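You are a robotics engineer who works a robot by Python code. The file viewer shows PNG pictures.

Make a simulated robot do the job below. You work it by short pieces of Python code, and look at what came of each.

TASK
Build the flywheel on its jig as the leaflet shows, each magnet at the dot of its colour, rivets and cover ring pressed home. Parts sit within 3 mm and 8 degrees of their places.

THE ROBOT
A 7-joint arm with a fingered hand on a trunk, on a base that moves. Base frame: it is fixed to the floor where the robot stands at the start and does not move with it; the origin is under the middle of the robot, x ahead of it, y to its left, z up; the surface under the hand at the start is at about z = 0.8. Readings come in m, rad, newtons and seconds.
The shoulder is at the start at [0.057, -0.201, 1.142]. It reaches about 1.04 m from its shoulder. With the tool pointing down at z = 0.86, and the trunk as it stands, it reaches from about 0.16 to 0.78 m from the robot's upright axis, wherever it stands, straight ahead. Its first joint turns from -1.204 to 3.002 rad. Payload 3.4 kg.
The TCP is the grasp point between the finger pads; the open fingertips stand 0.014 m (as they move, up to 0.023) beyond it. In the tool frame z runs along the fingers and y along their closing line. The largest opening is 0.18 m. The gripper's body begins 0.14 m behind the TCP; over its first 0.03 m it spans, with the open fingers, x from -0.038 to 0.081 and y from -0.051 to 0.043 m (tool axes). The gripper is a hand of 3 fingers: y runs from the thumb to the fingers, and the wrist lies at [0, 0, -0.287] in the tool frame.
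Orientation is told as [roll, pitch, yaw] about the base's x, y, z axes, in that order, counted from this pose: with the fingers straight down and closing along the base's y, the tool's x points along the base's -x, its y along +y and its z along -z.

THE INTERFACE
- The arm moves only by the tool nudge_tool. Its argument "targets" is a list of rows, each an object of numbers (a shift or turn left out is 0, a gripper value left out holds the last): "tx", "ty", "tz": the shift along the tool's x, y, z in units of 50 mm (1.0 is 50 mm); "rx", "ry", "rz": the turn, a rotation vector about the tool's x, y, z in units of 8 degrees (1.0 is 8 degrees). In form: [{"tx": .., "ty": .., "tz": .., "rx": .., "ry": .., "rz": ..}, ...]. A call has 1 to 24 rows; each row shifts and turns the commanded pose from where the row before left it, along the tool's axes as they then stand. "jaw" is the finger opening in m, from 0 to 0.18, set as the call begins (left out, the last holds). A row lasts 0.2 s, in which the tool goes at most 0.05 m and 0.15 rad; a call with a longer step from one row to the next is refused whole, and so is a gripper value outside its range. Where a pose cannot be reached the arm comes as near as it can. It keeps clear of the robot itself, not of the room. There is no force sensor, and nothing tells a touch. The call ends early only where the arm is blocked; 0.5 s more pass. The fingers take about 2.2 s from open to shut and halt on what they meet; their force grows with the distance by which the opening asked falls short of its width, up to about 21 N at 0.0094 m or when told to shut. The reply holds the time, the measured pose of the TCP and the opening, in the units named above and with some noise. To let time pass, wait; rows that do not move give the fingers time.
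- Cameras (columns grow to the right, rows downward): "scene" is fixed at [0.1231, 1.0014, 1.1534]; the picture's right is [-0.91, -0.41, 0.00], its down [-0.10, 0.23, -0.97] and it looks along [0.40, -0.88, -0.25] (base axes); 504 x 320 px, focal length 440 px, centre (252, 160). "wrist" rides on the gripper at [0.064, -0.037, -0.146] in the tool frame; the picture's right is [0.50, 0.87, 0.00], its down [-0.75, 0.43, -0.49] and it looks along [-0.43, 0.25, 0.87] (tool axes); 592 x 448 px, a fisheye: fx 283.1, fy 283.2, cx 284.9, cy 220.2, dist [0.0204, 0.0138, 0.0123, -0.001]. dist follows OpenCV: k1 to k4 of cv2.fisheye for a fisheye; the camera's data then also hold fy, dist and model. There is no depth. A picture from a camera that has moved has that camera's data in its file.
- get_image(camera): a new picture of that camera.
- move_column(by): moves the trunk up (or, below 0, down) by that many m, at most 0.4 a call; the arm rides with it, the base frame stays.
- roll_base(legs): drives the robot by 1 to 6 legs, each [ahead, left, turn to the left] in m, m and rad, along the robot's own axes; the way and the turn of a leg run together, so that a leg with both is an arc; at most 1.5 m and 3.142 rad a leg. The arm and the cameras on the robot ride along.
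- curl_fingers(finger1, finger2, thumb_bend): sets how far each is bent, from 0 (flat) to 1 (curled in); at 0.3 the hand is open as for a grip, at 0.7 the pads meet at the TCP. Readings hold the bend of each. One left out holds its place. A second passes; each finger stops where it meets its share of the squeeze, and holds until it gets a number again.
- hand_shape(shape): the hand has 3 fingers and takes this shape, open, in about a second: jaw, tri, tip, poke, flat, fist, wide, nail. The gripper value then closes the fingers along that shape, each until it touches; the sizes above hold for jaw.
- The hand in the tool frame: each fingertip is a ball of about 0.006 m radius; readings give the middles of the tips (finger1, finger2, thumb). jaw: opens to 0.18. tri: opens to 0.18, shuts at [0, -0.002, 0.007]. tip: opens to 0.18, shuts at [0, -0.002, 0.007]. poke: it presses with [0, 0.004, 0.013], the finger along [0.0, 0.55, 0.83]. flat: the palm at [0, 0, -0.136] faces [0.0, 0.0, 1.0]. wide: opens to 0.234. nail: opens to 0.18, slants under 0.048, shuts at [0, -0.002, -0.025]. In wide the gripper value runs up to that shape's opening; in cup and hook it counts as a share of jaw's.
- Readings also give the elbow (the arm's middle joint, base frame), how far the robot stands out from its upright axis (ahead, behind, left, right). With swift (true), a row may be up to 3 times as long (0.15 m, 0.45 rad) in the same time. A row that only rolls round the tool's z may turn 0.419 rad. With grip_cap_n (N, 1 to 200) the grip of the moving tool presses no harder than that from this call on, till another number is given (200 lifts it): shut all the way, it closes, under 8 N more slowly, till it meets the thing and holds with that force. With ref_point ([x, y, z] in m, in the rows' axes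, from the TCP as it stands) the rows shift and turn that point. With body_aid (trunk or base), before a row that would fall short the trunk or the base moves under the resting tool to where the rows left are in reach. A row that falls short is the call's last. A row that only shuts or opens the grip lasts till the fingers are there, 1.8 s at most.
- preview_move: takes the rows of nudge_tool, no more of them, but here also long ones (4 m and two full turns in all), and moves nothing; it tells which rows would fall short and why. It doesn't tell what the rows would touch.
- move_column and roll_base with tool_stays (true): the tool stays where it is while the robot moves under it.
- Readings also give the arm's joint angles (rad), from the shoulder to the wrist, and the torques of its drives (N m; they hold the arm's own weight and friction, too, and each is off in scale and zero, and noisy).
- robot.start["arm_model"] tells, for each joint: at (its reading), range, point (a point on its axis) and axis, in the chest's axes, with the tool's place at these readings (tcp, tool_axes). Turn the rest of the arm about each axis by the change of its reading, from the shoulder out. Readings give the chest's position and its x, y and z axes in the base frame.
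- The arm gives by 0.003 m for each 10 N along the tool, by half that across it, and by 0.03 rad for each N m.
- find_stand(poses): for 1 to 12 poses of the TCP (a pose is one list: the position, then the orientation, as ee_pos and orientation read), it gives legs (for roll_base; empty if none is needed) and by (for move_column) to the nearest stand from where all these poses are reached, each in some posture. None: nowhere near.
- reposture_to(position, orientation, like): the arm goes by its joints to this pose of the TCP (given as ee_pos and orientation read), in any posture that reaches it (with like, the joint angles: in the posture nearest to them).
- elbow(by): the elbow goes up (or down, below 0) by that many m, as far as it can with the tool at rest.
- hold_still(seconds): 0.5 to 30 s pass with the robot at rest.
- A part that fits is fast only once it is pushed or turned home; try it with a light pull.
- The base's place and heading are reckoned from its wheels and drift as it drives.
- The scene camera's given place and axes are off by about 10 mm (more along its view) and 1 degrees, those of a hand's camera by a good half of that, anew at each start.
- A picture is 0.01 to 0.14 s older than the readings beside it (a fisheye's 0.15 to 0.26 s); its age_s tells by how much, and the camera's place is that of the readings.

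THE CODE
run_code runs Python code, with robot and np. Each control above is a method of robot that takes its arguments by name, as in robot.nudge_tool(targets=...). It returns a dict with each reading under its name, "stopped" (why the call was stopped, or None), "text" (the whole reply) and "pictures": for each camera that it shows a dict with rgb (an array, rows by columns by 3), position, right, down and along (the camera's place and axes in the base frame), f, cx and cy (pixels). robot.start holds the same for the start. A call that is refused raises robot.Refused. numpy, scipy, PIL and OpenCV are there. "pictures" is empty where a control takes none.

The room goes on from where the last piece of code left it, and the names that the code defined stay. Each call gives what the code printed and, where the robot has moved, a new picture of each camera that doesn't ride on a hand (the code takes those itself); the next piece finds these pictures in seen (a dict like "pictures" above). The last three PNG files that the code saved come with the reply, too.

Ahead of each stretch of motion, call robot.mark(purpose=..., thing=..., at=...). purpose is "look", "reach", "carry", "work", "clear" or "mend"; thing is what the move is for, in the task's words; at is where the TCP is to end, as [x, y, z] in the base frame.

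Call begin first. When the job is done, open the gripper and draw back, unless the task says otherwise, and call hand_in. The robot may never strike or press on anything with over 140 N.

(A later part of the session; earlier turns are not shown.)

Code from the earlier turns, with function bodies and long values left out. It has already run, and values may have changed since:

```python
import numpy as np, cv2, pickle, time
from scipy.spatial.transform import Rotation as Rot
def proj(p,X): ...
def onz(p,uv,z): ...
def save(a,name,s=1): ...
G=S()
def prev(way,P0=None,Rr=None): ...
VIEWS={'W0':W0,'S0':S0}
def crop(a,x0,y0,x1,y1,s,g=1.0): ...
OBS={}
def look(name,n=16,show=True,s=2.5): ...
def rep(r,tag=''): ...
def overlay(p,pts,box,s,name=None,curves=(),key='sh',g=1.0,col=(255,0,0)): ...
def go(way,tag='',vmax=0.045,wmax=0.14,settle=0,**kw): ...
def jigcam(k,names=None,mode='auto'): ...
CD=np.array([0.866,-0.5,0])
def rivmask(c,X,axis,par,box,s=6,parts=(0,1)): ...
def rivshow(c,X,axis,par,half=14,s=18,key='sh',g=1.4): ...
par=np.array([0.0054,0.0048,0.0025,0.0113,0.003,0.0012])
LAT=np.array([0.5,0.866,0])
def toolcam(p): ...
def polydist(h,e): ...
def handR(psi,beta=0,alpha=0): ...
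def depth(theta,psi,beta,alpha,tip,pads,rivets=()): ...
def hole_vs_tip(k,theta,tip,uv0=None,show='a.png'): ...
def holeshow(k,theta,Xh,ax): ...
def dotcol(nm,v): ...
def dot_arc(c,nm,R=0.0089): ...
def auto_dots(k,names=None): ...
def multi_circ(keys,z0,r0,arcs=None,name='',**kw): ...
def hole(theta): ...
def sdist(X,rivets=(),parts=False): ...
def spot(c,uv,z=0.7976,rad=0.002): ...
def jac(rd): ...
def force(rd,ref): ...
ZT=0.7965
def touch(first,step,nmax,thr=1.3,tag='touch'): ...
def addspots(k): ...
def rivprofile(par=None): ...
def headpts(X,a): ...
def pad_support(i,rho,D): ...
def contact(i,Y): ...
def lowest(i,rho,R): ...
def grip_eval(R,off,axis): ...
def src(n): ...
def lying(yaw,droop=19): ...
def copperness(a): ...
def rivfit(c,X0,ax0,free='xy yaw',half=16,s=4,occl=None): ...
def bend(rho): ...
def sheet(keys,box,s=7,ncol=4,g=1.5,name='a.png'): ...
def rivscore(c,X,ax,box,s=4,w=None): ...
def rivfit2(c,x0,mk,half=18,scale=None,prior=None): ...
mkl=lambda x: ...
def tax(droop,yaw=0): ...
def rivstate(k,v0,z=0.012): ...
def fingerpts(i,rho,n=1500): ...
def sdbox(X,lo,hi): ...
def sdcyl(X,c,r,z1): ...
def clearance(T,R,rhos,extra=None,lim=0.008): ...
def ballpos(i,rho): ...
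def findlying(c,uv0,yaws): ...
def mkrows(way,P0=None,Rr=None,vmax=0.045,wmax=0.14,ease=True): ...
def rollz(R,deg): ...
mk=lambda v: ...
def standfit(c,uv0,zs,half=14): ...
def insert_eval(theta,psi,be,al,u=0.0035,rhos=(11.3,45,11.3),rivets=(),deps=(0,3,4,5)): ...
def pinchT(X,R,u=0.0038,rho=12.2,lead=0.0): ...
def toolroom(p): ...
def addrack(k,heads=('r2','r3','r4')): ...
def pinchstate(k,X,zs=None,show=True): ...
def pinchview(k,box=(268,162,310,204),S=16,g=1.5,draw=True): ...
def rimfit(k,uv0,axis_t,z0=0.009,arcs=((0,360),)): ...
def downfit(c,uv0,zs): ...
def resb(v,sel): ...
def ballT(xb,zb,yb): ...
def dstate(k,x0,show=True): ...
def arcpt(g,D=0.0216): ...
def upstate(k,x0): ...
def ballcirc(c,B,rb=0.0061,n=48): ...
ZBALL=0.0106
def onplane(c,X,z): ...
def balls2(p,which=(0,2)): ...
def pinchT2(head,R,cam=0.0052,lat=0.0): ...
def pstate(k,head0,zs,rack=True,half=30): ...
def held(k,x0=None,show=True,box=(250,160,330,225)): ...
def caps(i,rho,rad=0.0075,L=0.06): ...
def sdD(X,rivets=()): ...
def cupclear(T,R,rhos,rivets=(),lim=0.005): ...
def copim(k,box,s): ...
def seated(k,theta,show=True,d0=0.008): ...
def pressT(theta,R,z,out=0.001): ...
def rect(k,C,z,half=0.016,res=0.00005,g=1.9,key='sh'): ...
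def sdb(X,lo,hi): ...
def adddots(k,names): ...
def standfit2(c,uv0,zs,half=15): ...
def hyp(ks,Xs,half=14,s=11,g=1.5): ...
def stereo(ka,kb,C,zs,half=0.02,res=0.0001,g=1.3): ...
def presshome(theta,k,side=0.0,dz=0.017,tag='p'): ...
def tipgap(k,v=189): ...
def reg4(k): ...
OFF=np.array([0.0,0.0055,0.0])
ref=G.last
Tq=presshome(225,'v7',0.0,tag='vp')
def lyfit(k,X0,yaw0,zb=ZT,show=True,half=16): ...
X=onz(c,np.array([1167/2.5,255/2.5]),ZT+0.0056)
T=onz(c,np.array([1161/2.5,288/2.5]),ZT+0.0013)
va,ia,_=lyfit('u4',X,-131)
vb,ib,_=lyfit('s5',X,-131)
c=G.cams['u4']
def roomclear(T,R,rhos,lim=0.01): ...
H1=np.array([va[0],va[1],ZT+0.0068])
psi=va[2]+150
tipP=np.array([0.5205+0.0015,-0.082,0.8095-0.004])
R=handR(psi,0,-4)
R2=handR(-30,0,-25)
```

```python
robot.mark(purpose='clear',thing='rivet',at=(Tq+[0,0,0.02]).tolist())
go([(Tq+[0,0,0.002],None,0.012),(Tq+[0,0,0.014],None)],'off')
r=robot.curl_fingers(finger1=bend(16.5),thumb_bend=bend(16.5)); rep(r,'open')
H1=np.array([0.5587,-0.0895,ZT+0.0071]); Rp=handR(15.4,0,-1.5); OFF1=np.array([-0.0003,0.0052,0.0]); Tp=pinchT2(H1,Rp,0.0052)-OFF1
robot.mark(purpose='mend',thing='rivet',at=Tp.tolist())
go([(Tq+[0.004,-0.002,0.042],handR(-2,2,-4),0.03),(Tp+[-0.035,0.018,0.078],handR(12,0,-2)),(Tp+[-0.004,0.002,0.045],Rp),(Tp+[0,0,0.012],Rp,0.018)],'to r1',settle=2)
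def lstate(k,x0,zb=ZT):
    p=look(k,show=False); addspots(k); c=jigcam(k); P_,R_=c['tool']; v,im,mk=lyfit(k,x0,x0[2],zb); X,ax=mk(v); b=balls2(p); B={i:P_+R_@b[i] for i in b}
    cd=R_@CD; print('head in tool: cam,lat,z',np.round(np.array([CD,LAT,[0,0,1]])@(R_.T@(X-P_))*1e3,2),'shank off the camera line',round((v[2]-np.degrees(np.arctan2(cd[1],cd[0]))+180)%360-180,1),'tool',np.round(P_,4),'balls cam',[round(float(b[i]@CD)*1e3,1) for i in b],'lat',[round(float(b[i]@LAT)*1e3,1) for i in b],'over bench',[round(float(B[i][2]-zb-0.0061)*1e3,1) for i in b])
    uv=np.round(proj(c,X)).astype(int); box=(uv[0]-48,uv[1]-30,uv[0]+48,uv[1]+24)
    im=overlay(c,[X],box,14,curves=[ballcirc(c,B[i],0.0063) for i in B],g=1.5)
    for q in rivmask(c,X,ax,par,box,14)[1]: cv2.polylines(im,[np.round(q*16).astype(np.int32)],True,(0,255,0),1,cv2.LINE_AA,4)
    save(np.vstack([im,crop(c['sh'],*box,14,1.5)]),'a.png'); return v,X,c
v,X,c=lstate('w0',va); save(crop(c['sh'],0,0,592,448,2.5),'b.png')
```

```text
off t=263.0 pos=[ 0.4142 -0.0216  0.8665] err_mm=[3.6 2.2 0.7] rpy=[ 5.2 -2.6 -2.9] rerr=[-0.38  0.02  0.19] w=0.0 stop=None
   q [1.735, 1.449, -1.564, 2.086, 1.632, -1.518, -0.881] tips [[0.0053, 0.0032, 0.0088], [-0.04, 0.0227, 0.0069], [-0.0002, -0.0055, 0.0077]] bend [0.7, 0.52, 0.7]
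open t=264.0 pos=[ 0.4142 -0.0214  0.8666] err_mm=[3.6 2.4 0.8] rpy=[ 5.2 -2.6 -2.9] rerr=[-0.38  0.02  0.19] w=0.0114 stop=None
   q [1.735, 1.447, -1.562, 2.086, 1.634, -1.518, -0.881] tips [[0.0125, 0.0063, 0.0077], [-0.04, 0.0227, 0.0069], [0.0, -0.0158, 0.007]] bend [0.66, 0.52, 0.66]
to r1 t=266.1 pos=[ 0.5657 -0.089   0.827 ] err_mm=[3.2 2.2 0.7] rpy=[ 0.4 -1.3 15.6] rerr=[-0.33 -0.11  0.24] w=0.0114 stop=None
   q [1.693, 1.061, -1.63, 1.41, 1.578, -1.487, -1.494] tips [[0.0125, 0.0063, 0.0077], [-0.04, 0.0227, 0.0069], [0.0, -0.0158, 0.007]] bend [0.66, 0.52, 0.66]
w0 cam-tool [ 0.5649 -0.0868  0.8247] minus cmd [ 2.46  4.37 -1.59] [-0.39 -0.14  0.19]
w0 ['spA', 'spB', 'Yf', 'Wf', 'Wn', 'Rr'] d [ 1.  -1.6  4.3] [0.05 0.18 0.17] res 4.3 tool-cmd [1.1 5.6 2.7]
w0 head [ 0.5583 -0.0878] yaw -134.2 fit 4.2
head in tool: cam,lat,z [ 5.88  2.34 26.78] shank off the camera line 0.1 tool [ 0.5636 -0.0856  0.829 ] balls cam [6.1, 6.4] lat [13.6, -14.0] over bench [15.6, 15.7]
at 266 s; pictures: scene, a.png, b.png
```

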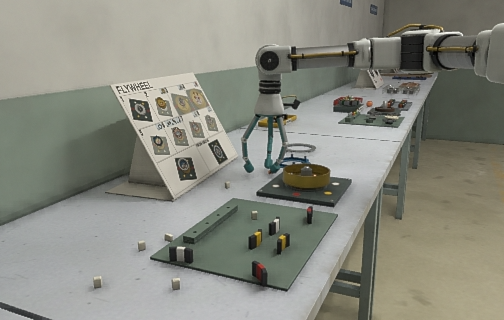

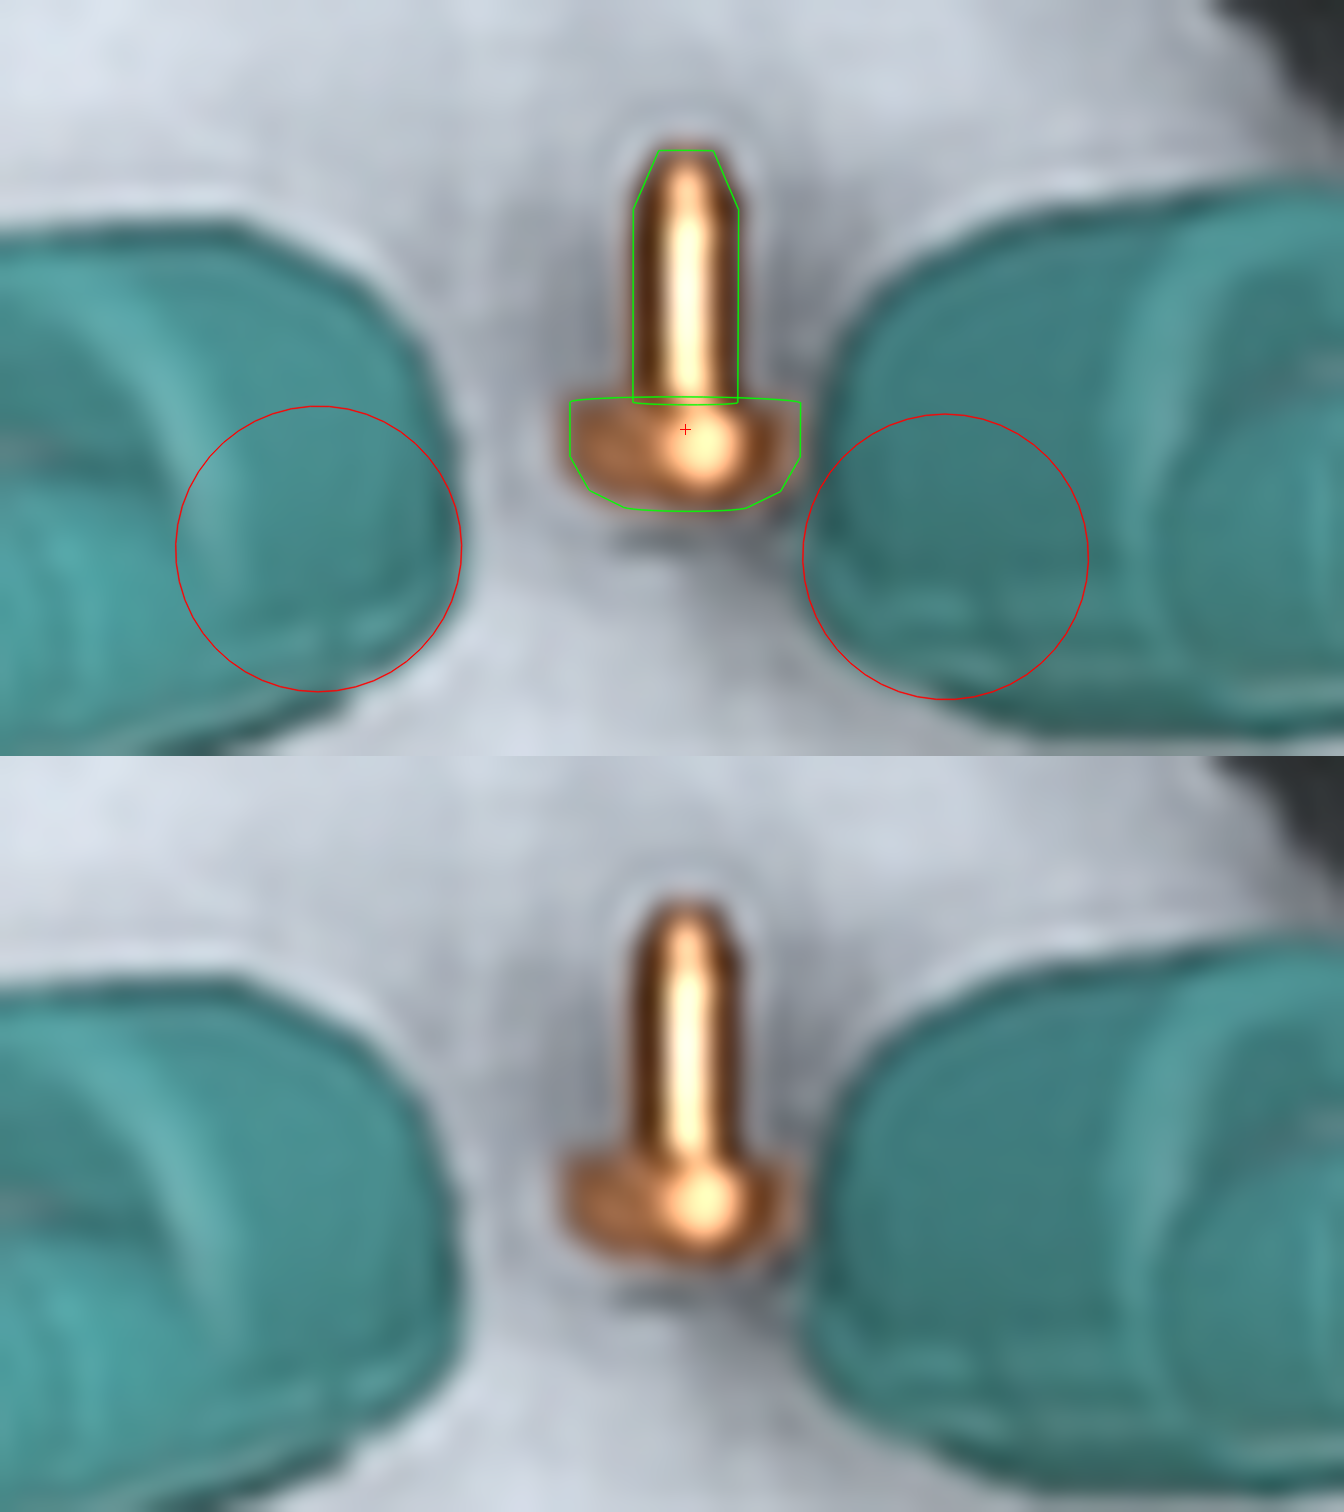

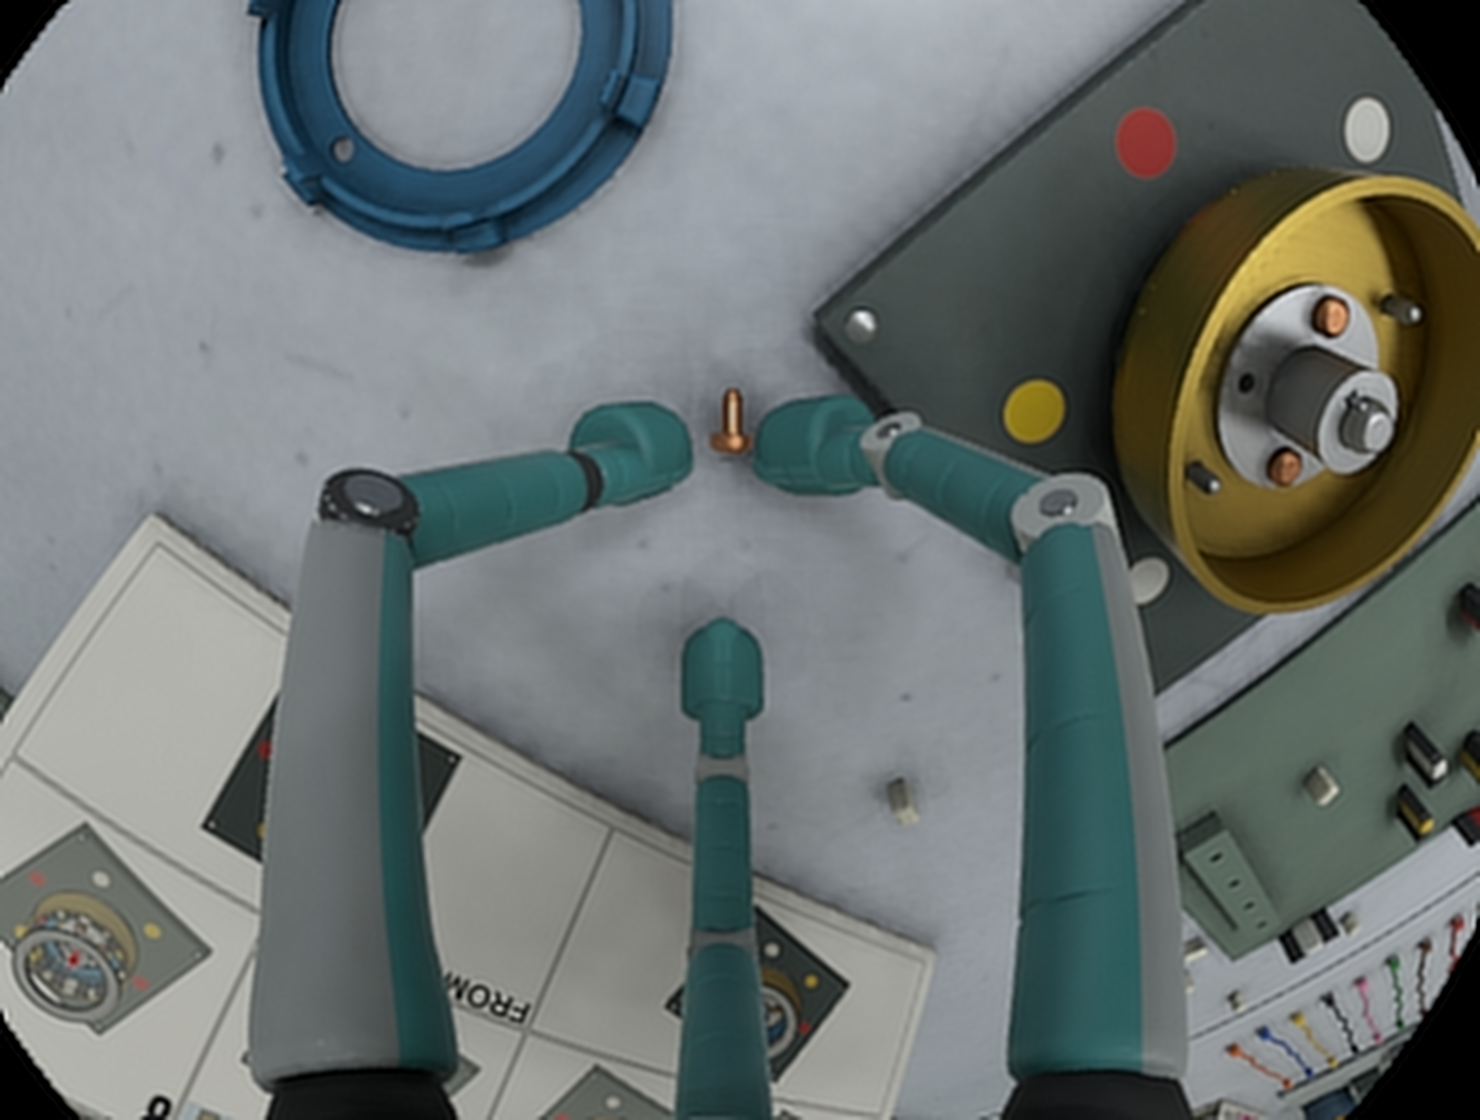

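```python
for n in('spA','spB'): OBS.pop(('w0',n),None)
def lstate(k,x0,zb=ZT,new=True):
    if new: look(k,show=False)
    p=VIEWS[k]; c=jigcam(k); P_,R_=c['tool']; v,im,mk=lyfit(k,x0,x0[2],zb); X,ax=mk(v); b=balls2(p); B={i:P_+R_@b[i] for i in b}
    cd=R_@CD; print('head in tool: cam,lat,z',np.round(np.array([CD,LAT,[0,0,1]])@(R_.T@(X-P_))*1e3,2),'shank off the camera line',round((v[2]-np.degrees(np.arctan2(cd[1],cd[0]))+180)%360-180,1),'tool',np.round(P_,4),'balls cam',[round(float(b[i]@CD)*1e3,1) for i in b],'lat',[round(float(b[i]@LAT)*1e3,1) for i in b],'over bench',[round(float(B[i][2]-zb-0.0061)*1e3,1) for i in b])
    uv=np.round(proj(c,X)).astype(int); box=(uv[0]-48,uv[1]-30,uv[0]+48,uv[1]+24)
    im=overlay(c,[X],box,14,curves=[ballcirc(c,B[i],0.0063) for i in B],g=1.5)
    for q in rivmask(c,X,ax,par,box,14)[1]: cv2.polylines(im,[np.round(q*16).astype(np.int32)],True,(0,255,0),1,cv2.LINE_AA,4)
    save(np.vstack([im,crop(c['sh'],*box,14,1.5)]),'a.png'); return v,X,c
v,X,c=lstate('w0',v,new=False); P_,R_=c['tool']; off=P_-G.P
Tp=np.r_[X[:2],ZT+0.0072]-R_@(CD*0.0050+LAT*(-0.0002)+[0,0,ZBALL])-off; print(Tp-G.P)
if np.abs((Tp-G.P)[:2]).max()<0.004:
    go([(Tp+[0,0,0.008],None),(Tp,None,0.004)],'down',settle=2,grip_cap_n=3)
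    v,X,c=lstate('w1',v)
```

```text
w0 ['Yf', 'Wf', 'Wn', 'Rr'] d [ 1.  -1.8  4.9] [0.07 0.03 0.15] res 0.31 tool-cmd [1.2 5.4 3.3]
w0 head [ 0.5587 -0.0879] yaw -135.2 fit 4.0
head in tool: cam,lat,z [ 5.6   2.18 27.41] shank off the camera line -1.0 tool [ 0.5636 -0.0858  0.8296] balls cam [6.1, 6.4] lat [13.6, -14.0] over bench [16.2, 16.4]
[-0.00178423  0.00145283 -0.01523268]
down t=267.2 pos=[ 0.5646 -0.0876  0.8144] err_mm=[3.9 2.1 3.3] rpy=[ 0.3 -1.4 15.6] rerr=[-0.41 -0.25  0.18] w=0.0113 stop=None
   q [1.67, 1.063, -1.63, 1.419, 1.567, -1.463, -1.487] tips [[0.0125, 0.0063, 0.0077], [-0.04, 0.0227, 0.0069], [0.0, -0.0158, 0.007]] bend [0.66, 0.52, 0.66]
w1 cam-tool [ 0.5639 -0.0875  0.8133] minus cmd [3.24 2.25 2.19] [-0.5 -0.3  0.2]
w1 ['Yf', 'Wf', 'Wn', 'Rr'] d [ 0.5 -0.9  0.2] [ 0.05 -0.04  0.02] res 0.14 tool-cmd [1.4 4.2 2.4]
w1 head [ 0.5591 -0.0886] yaw -136.6 fit 6.2
head in tool: cam,lat,z [ 4.48  0.09 11.25] shank off the camera line -2.3 tool [ 0.562  -0.0856  0.8135] balls cam [5.0, 6.4] lat [11.6, -14.0] over bench [0.0, 0.2]
at 267 s; pictures: scene, a.png
```

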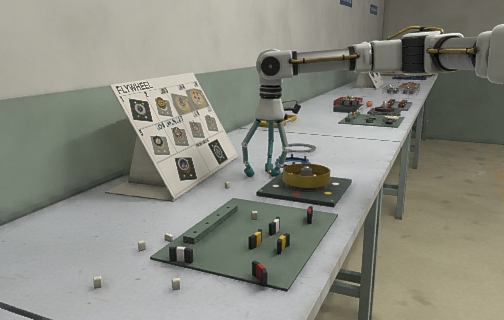

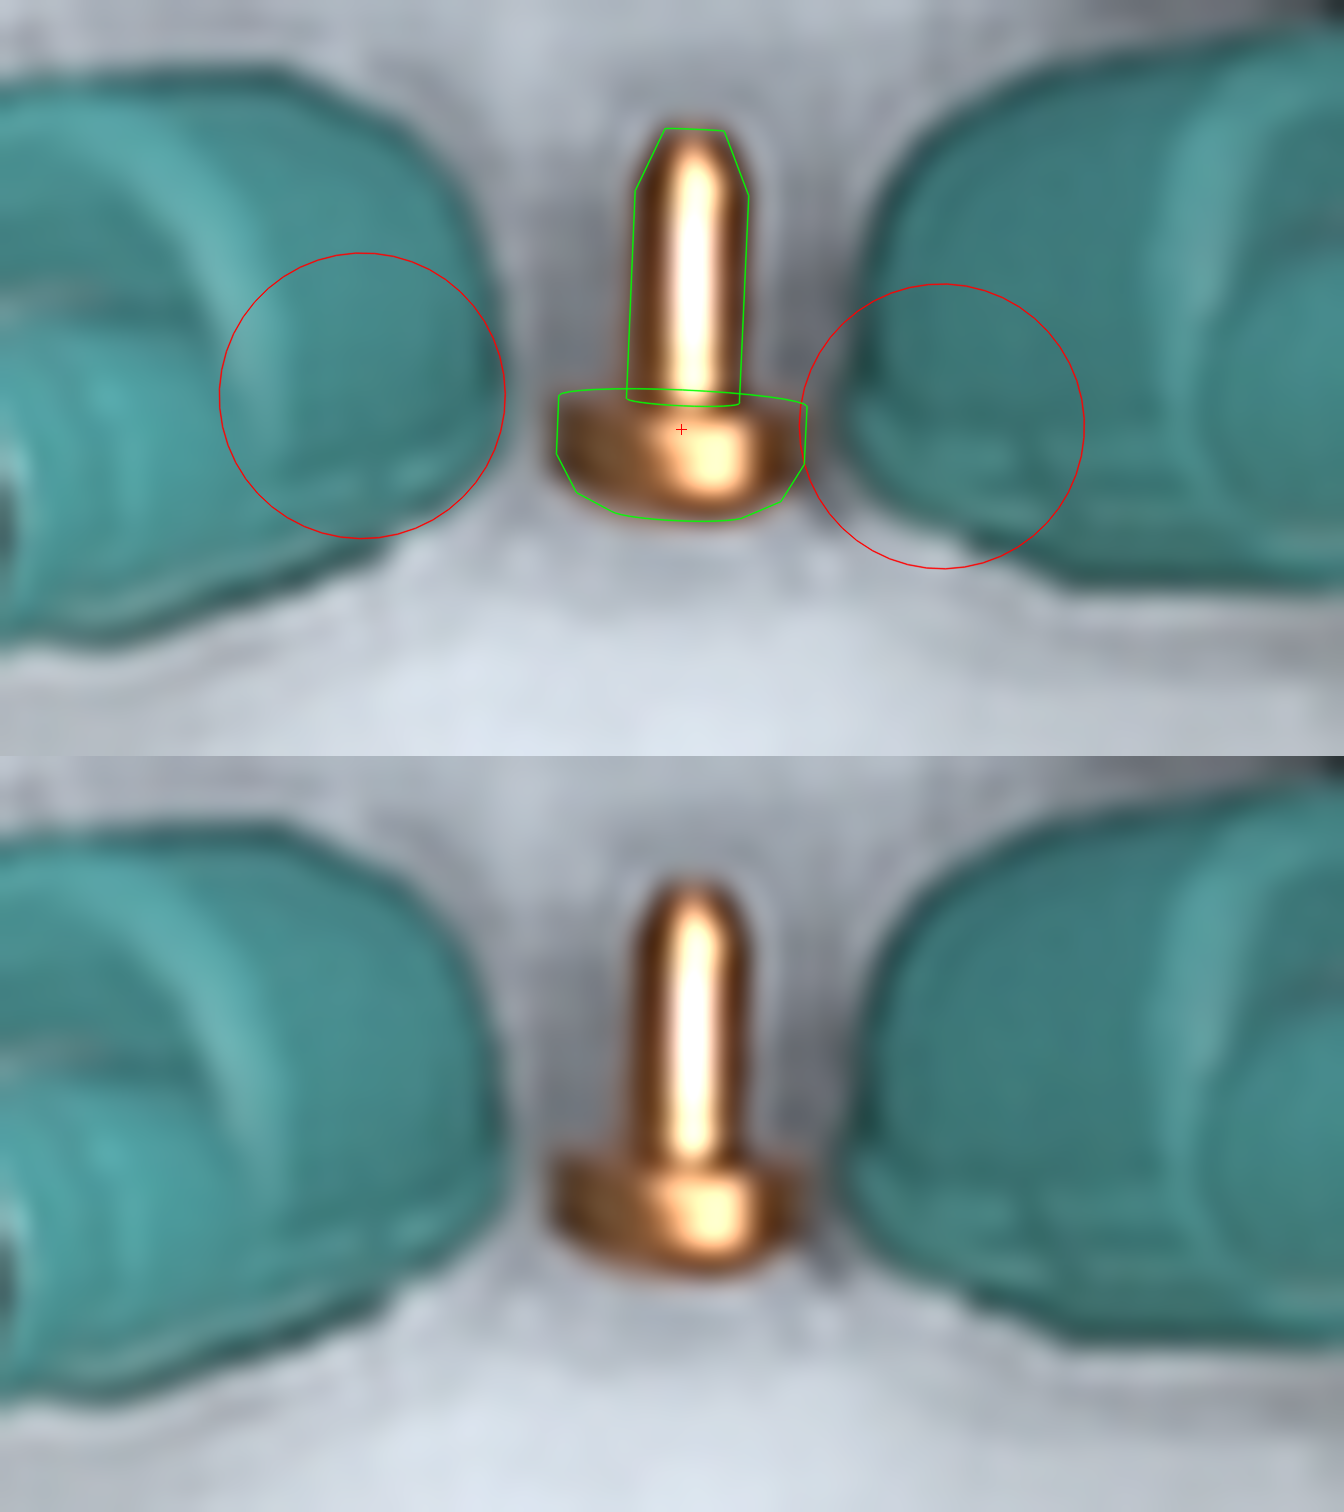

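```python
print(force(VIEWS['w1']['read'],VIEWS['w0']['read'])); print(VIEWS['w0']['read']['joint torques'],VIEWS['w1']['read']['joint torques'])
print(VIEWS['w0']['read']['text'][-400:]); print(VIEWS['w1']['read']['text'][-400:])
sheet(['w0','w1'],(120,150,460,300),2.2,2,1.4,'a.png')
```

```text
[ 0.3 -0.8  2.7]
[12.46, -1.24, 12.94, 0.71, -0.74, 0.2, 0.21] [11.08, -1.85, 11.49, 0.51, -0.27, 0.16, 0.15]
 [12.46, -1.24, 12.94, 0.71, -0.74, 0.2, 0.21]
elbow: [0.1893, -0.1158, 1.1389]
joints allow a turn about the tool's z of: [4.538, -1.396]
trunk travel left (down, up): [-0.25, 0.292]
robot x, y, heading: [-0.0882, 0.4085, -0.0]
stands out: [0.711, 0.283, 0.27, 0.596]
chest position: [-0.0425, 0.3986, 1.1444]
chest axes: [[0.9919, 0.0017, -0.1267], [-0.001, 1.0, 0.0058], [0.1267, -0.0056, 0.9919]]
[11.08, -1.85, 11.49, 0.51, -0.27, 0.16, 0.15]
elbow: [0.1875, -0.1165, 1.1379]
joints allow a turn about the tool's z of: [4.363, -1.396]
trunk travel left (down, up): [-0.25, 0.292]
robot x, y, heading: [-0.0882, 0.4085, -0.002]
stands out: [0.709, 0.283, 0.27, 0.596]
chest position: [-0.043, 0.3989, 1.1445]
chest axes: [[0.992, 0.0015, -0.1261], [-0.0009, 1.0, 0.0055], [0.1261, -0.0053, 0.992]]
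at 267 s; pictures: a.png
```

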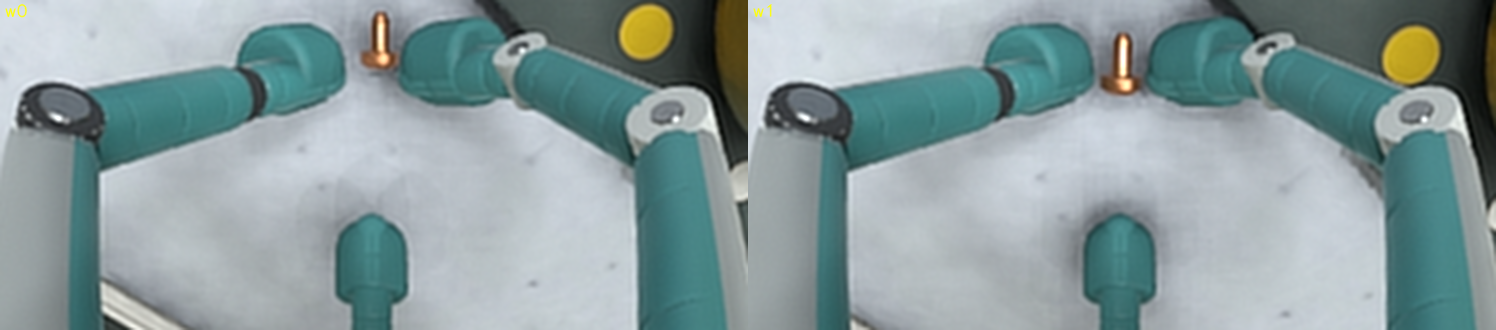

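```python
go([(G.P+[0,0,0.003],None)],'clear bench',settle=3); print(force(G.last,VIEWS['w0']['read']))
v,X,c=lstate('w2',v)
```

```text
clear bench t=268.1 pos=[ 0.564  -0.0874  0.8153] err_mm=[3.3 2.3 1.2] rpy=[ 0.3 -1.4 15.6] rerr=[-0.41 -0.25  0.18] w=0.0112 stop=None
   q [1.672, 1.065, -1.628, 1.417, 1.569, -1.466, -1.489] tips [[0.013, 0.0087, 0.0076], [-0.04, 0.0227, 0.0069], [0.0, -0.0158, 0.007]] bend [0.66, 0.52, 0.66]
[ 0.5 -0.  -0.9]
w2 cam-tool [ 0.5646 -0.0872  0.8123] minus cmd [ 3.97  2.57 -1.81] [-0.36 -0.27  0.18]
w2 ['Yf', 'Wf', 'Wn', 'Rr'] d [-0.7 -1.8  1.1] [0.04 0.02 0.02] res 0.09 tool-cmd [ 0.9  3.6 -0.7]
w2 head [ 0.5589 -0.0887] yaw -137.2 fit 5.3
head in tool: cam,lat,z [ 4.01  0.17 11.18] shank off the camera line -2.8 tool [ 0.5616 -0.0861  0.8134] balls cam [6.0, 6.3] lat [13.3, -13.8] over bench [-0.1, 0.1]
at 268 s; pictures: scene, a.png
```

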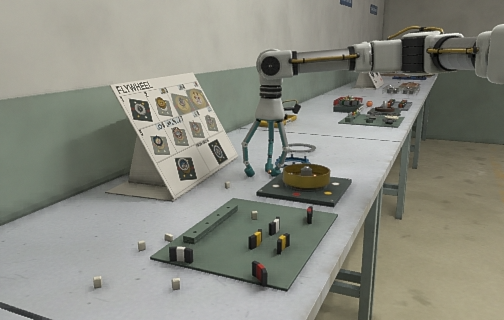

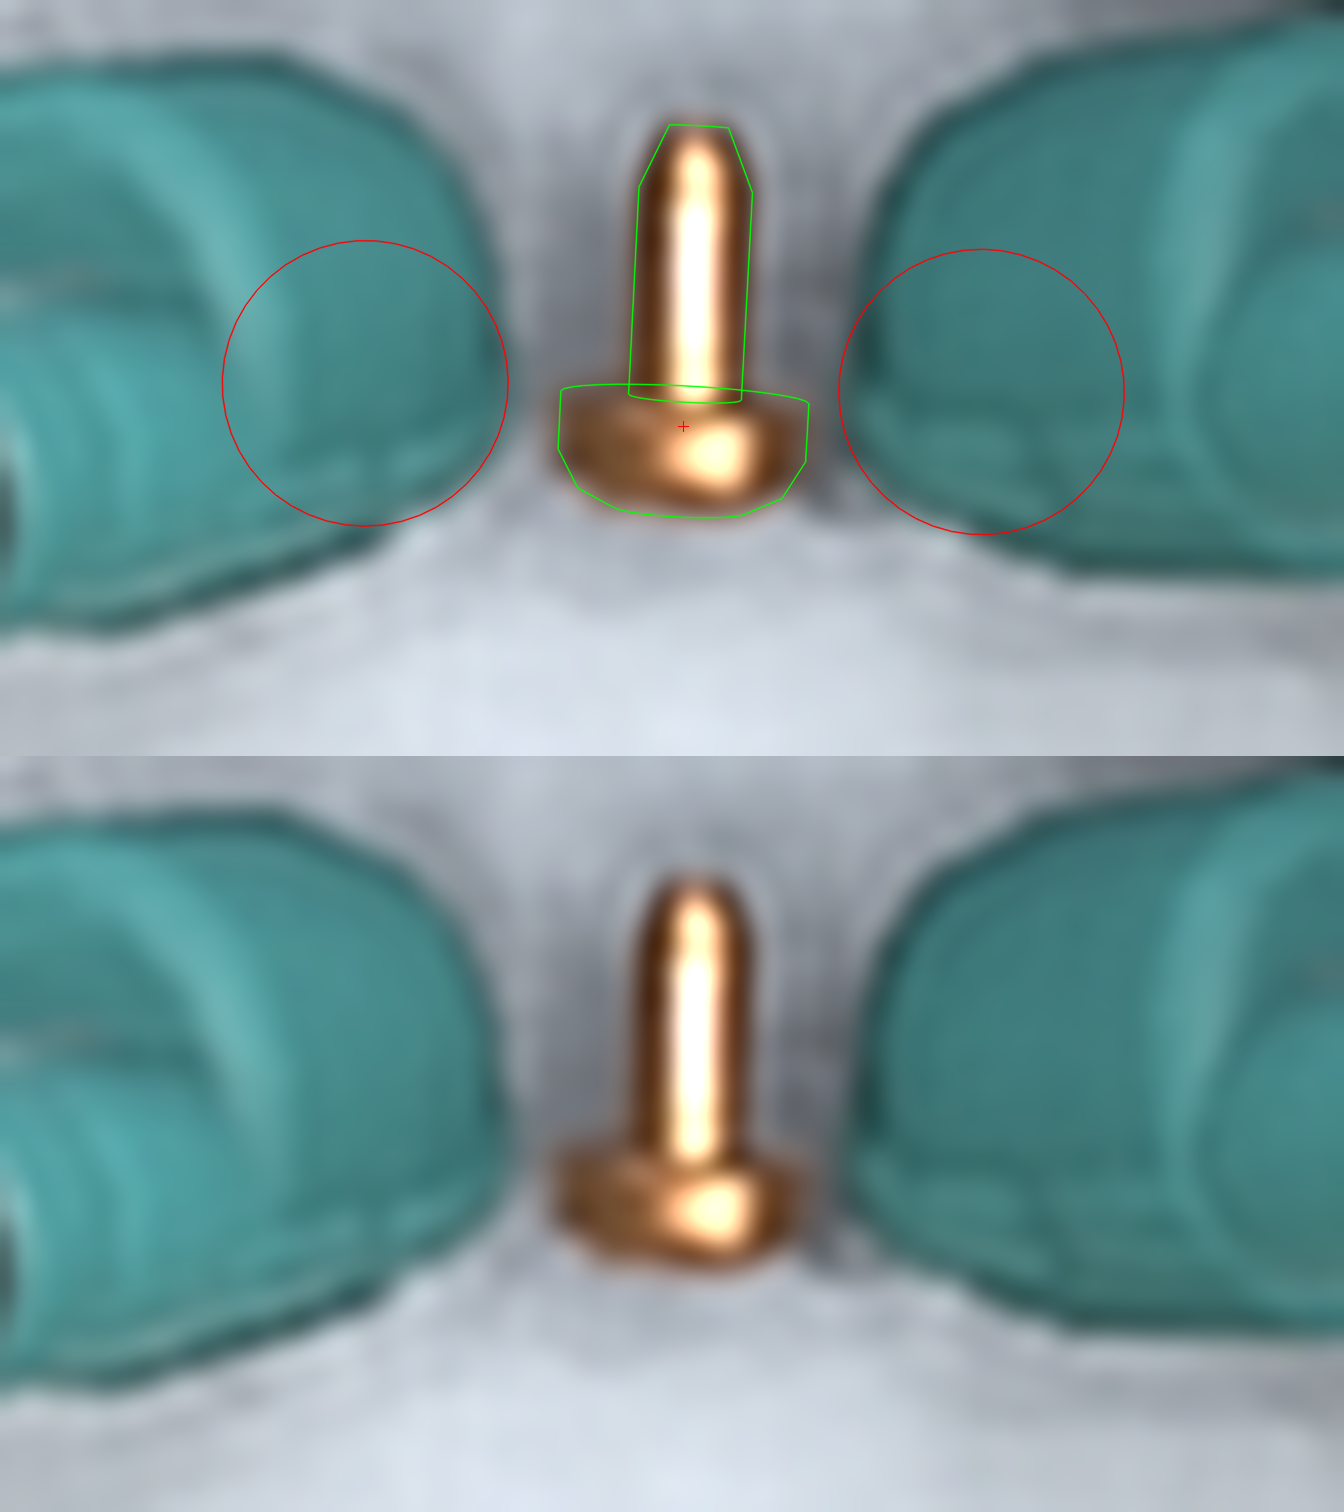

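```python
P_,R_=c['tool']; Rz=Rot.from_euler('z',-2,degrees=True).as_matrix()
Tp=np.r_[X[:2],ZT+0.0069]-Rz@R_@(CD*0.0047+LAT*(-0.0001)+[0,0,ZBALL])-(P_-G.P); print(Tp-G.P)
go([(Tp,Rz@G.R)],'trim',settle=2)
v,X,c=lstate('w3',v); P_,R_=c['tool']; h=np.array([CD,LAT])@(R_.T@(X-P_))
if abs(h[0]-0.0047)<0.0007 and abs(h[1])<0.001:
    r=robot.curl_fingers(finger1=bend(11.8),thumb_bend=bend(11.8)); rep(r,'pinch')
    v,X,c=lstate('w4',v); sheet(['w3','w4'],(245,155,335,215),8,2,1.5,'b.png')
```

```text
[0.00041191 0.00058329 0.00073384]
trim t=268.9 pos=[ 0.5646 -0.088   0.8162] err_mm=[3.5 1.2 1.4] rpy=[ 0.4 -1.3 13.5] rerr=[-0.34 -0.1   0.12] w=0.0112 stop=None
   q [1.686, 1.059, -1.658, 1.414, 1.581, -1.454, -1.454] tips [[0.013, 0.0087, 0.0076], [-0.04, 0.0227, 0.0069], [0.0, -0.0158, 0.007]] bend [0.66, 0.52, 0.66]
w3 cam-tool [ 0.5637 -0.086   0.8146] minus cmd [ 2.59  3.16 -0.28] [-0.28 -0.03  0.27]
w3 ['Yf', 'Wf', 'Wn', 'Rr'] d [ 0.4 -2.  -0.7] [-0.02 -0.08  0.02] res 0.15 tool-cmd [ 0.6  4.  -0.9]
w3 head [ 0.5592 -0.0888] yaw -137.2 fit 3.6
head in tool: cam,lat,z [ 4.56 -0.84 11.7 ] shank off the camera line -0.9 tool [ 0.5617 -0.0852  0.8139] balls cam [6.1, 6.2] lat [13.5, -13.6] over bench [0.5, 0.6]
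pinch t=270.1 pos=[ 0.5649 -0.0874  0.8162] err_mm=[3.8 1.8 1.4] rpy=[ 0.4 -1.3 13.5] rerr=[-0.34 -0.1   0.12] w=0.0058 stop=None
   q [1.686, 1.059, -1.658, 1.414, 1.58, -1.456, -1.454] tips [[0.0106, 0.007, 0.0084], [-0.04, 0.0227, 0.0069], [-0.0002, -0.0113, 0.0066]] bend [0.67, 0.52, 0.68]
w4 cam-tool [ 0.5647 -0.0867  0.8154] minus cmd [3.58 2.42 0.57] [-0.35 -0.05  0.21]
w4 ['Yf', 'Wf', 'Wn', 'Rr'] d [ 0.1 -1.4 -1. ] [ 0.02 -0.12  0.02] res 0.17 tool-cmd [ 1.4  3.9 -0.4]
w4 head [ 0.5593 -0.0875] yaw -135.0 fit 4.8
head in tool: cam,lat,z [ 4.09  0.72 12.2 ] shank off the camera line 1.4 tool [ 0.5624 -0.0853  0.8144] balls cam [4.3, 4.4] lat [10.3, -10.4] over bench [1.0, 1.2]
at 270 s; pictures: scene, a.png, b.png
```

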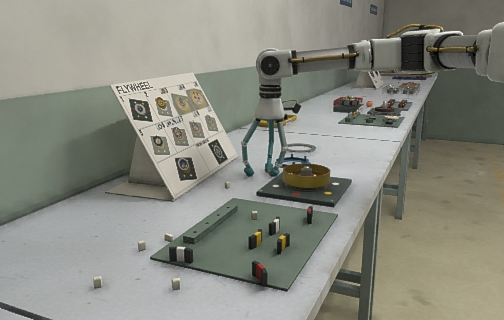

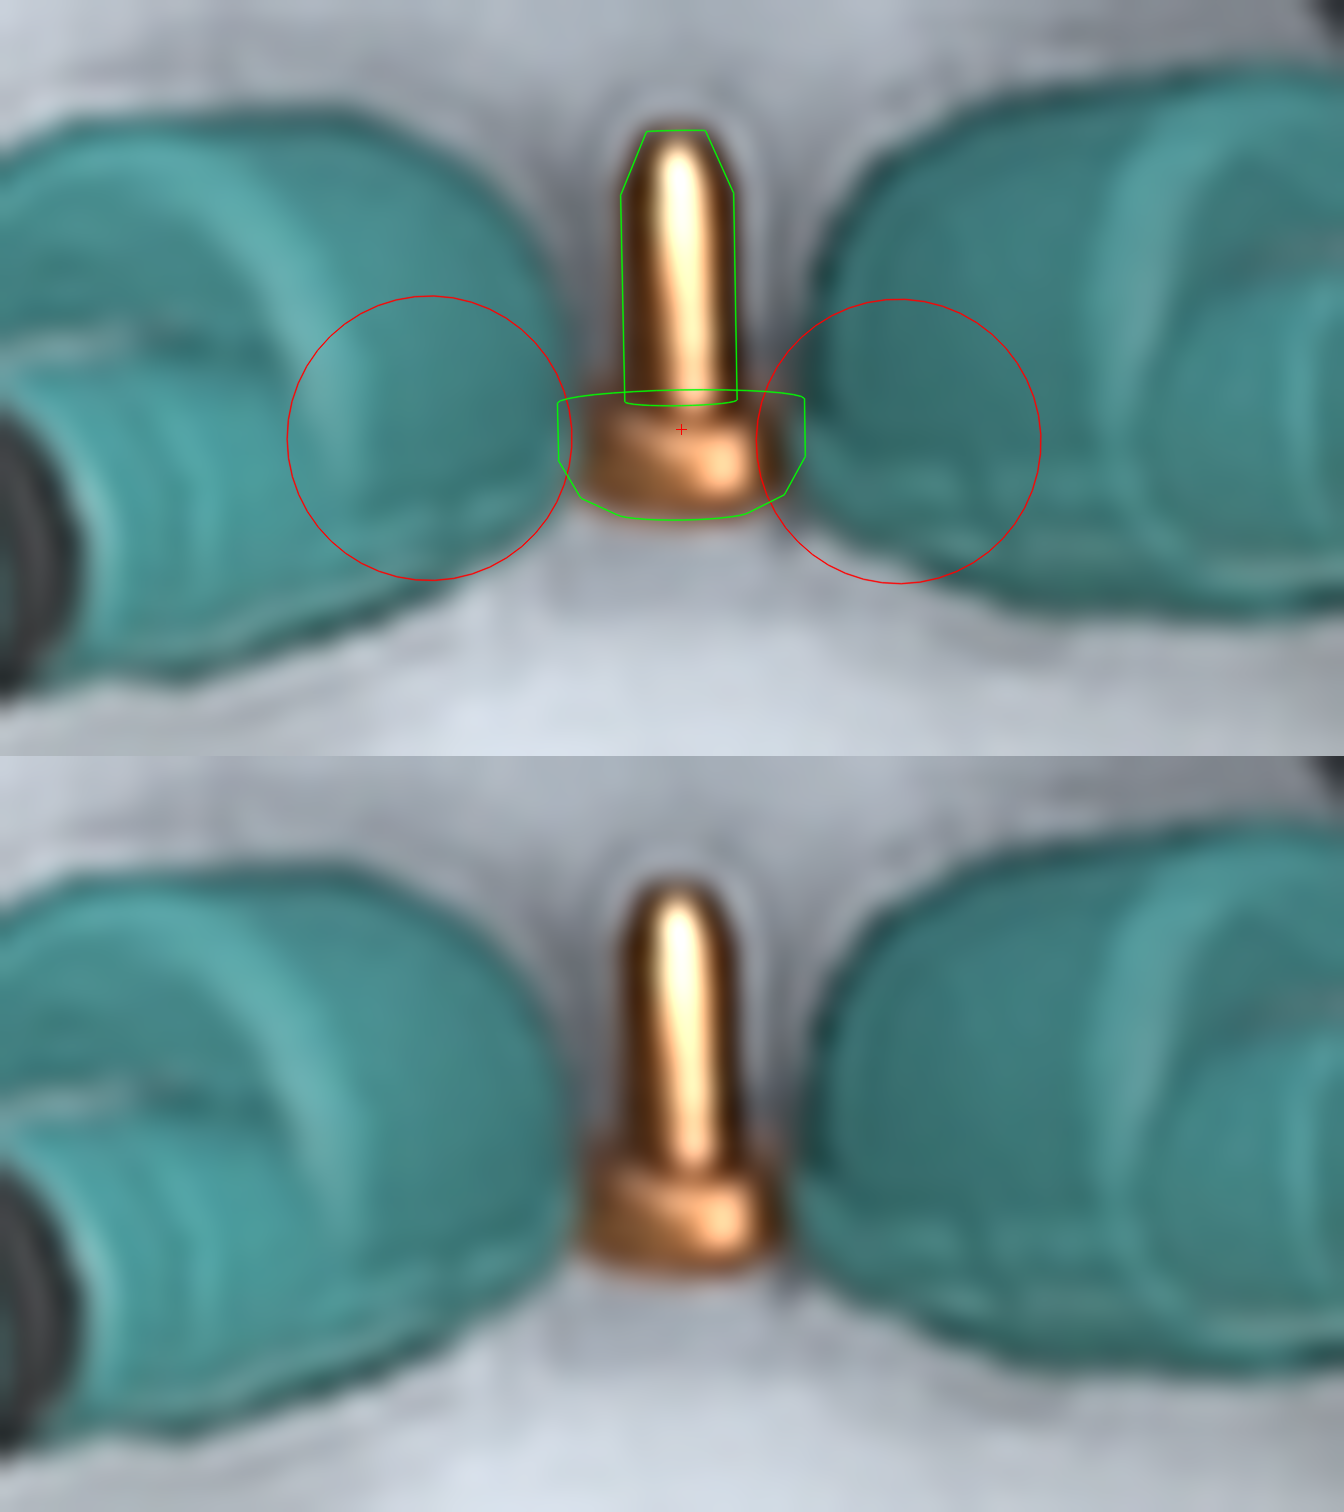

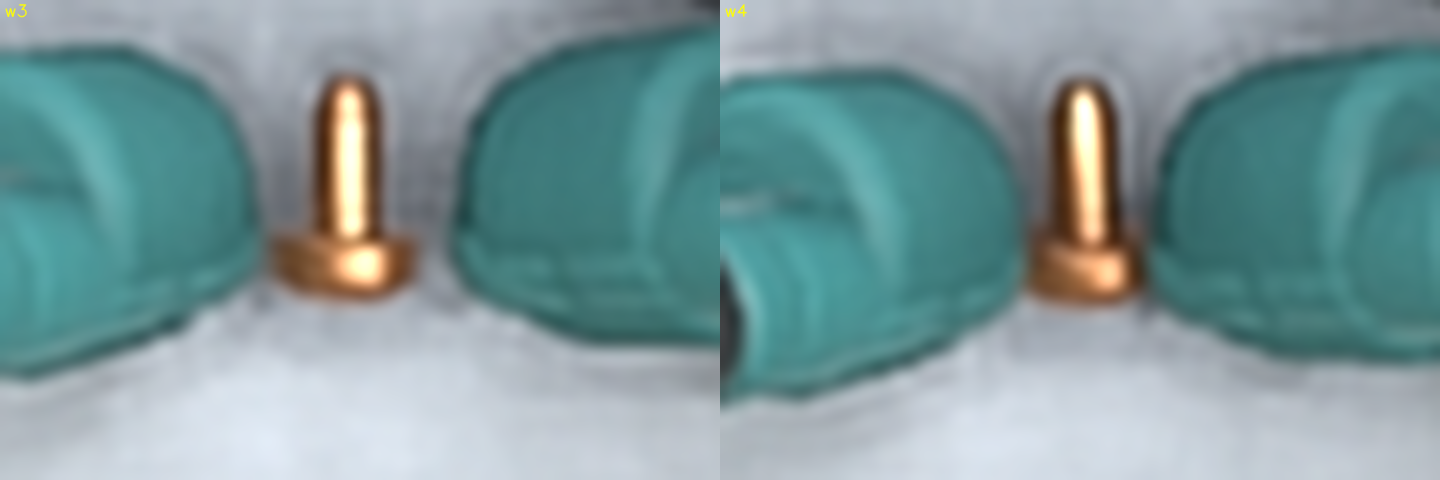

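```python
P_,R_=c['tool']; Xh=R_.T@(X-P_); axh=R_.T@lying(v[2],19); print(Xh,axh)
WX=0.5205; tipP=np.array([WX+0.0035,-0.078,0.8095-0.004]); R2=handR(-30,0,-20); OFF1=np.array([0.0005,0.0042,-0.0005])
T2=tipP-R2@(Xh-axh*0.0133); print(roomclear(T2-[0.003,0,0],R2,(12,46,12)),R2@axh)
robot.mark(purpose='mend',thing='rivet',at=(T2-OFF1).tolist())
P0=G.P.copy()
go([(P0+[0,0,0.008],None,0.004),(P0+[-0.004,0.003,0.016],handR(0,0,-6)),(T2-OFF1+[0.008,0,0.002],R2),(T2-OFF1,R2,0.004)],'to plate',settle=3)
def swing(k,x0,show=True,pivot=None):
    """rivet in the pinch, swung by ang from the tool's z towards the camera"""
    p=look(k,show=False); c=jigcam(k); P_,R_=c['tool']; ct=toolcam(p)
    def mk(v):
        a=np.radians(v[2]); d=CD*np.sin(a)+np.array([0,0,np.cos(a)])+LAT*np.tan(np.radians(v[3])); d/=np.linalg.norm(d)
        return CD*v[0]+LAT*v[1]+[0,0,ZH],-d
    v,fv=rivfit2(ct,np.array(x0,float),mk,half=20,scale=[0.001,0.001,4,4],prior=(lambda v:[(v[2]-pivot)/8]) if pivot else None)
    Xh,axh=mk(v); Hd=P_+R_@Xh; ax=R_@axh; tip=Hd-ax*0.0133
    print('cam,lat',np.round(v[:2]*1e3,2),'swing',np.round(v[2:],1),'fit',round(fv,1),'| head-wall',round((Hd[0]-WX)*1e3,1),'head over plate',round((Hd[2]-0.8095)*1e3,1),'tip-wall',round((tip[0]-WX)*1e3,1),'tip over plate',round((tip[2]-0.8095)*1e3,1),'droop',round(np.degrees(np.arctan2(ax[2],ax[0])),1),'F',force(G.last,ref))
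    if show:
        box=(262,150,318,206); im=overlay(c,[],box,12,curves=[np.array([[WX,y,0.8095] for y in np.linspace(-0.098,-0.05,9)])],g=1.7)
        for q in rivmask(ct,Xh,axh,par,box,12)[1]: cv2.polylines(im,[np.round(q*16).astype(np.int32)],True,(0,255,0),1,cv2.LINE_AA,4)
        save(np.hstack([im,crop(p['sh'],*box,12,1.7)]),'a.png')
    return v,Hd,tip
ZH=Xh[2]; ref=G.last
sv,Hd,tip=swing('x0',[Xh@CD,Xh@LAT,72.5,0],pivot=72.5); save(crop(VIEWS['x0']['sh'],0,0,592,448,2.5),'b.png')
```

```text
[ 0.00389708 -0.00142323  0.01219897] [-0.81461572  0.49480624 -0.30260208]
[{'plate': 1.2, 'cup': 8.7}, {}, {'plate': 3.4}] [0.79192393 0.02120487 0.61025146]
to plate t=273.2 pos=[ 0.5371 -0.0791  0.8285] err_mm=[3.4 3.5 1.5] rpy=[ 10.4 -17.5 -31.3] rerr=[-0.11 -0.29  0.24] w=0.0058 stop=None
   q [1.592, 1.372, -1.602, 1.894, 1.311, -1.152, -0.473] tips [[0.011, 0.0062, 0.0073], [-0.04, 0.0227, 0.0069], [-0.0002, -0.0113, 0.0066]] bend [0.67, 0.52, 0.68]
x0 cam-tool [ 0.5366 -0.0791  0.8262] minus cmd [ 2.91  3.53 -0.73] [-0.16 -0.36  0.27]
x0 ['L10', 'L11', 'L14', 'Yf'] d [-0.2 -0.5  0. ] [ 0.03  0.   -0.05] res 0.1 tool-cmd [ 0.4  5.9 -0.7]
cam,lat [ 4.79 -0.04] swing [80.7 -1.5] fit 14.9 | head-wall 13.3 head over plate 3.7 tip-wall 1.8 tip over plate -2.9 droop 29.6 F [-0. -0. -0.]
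at 273 s; pictures: scene, a.png, b.png
```

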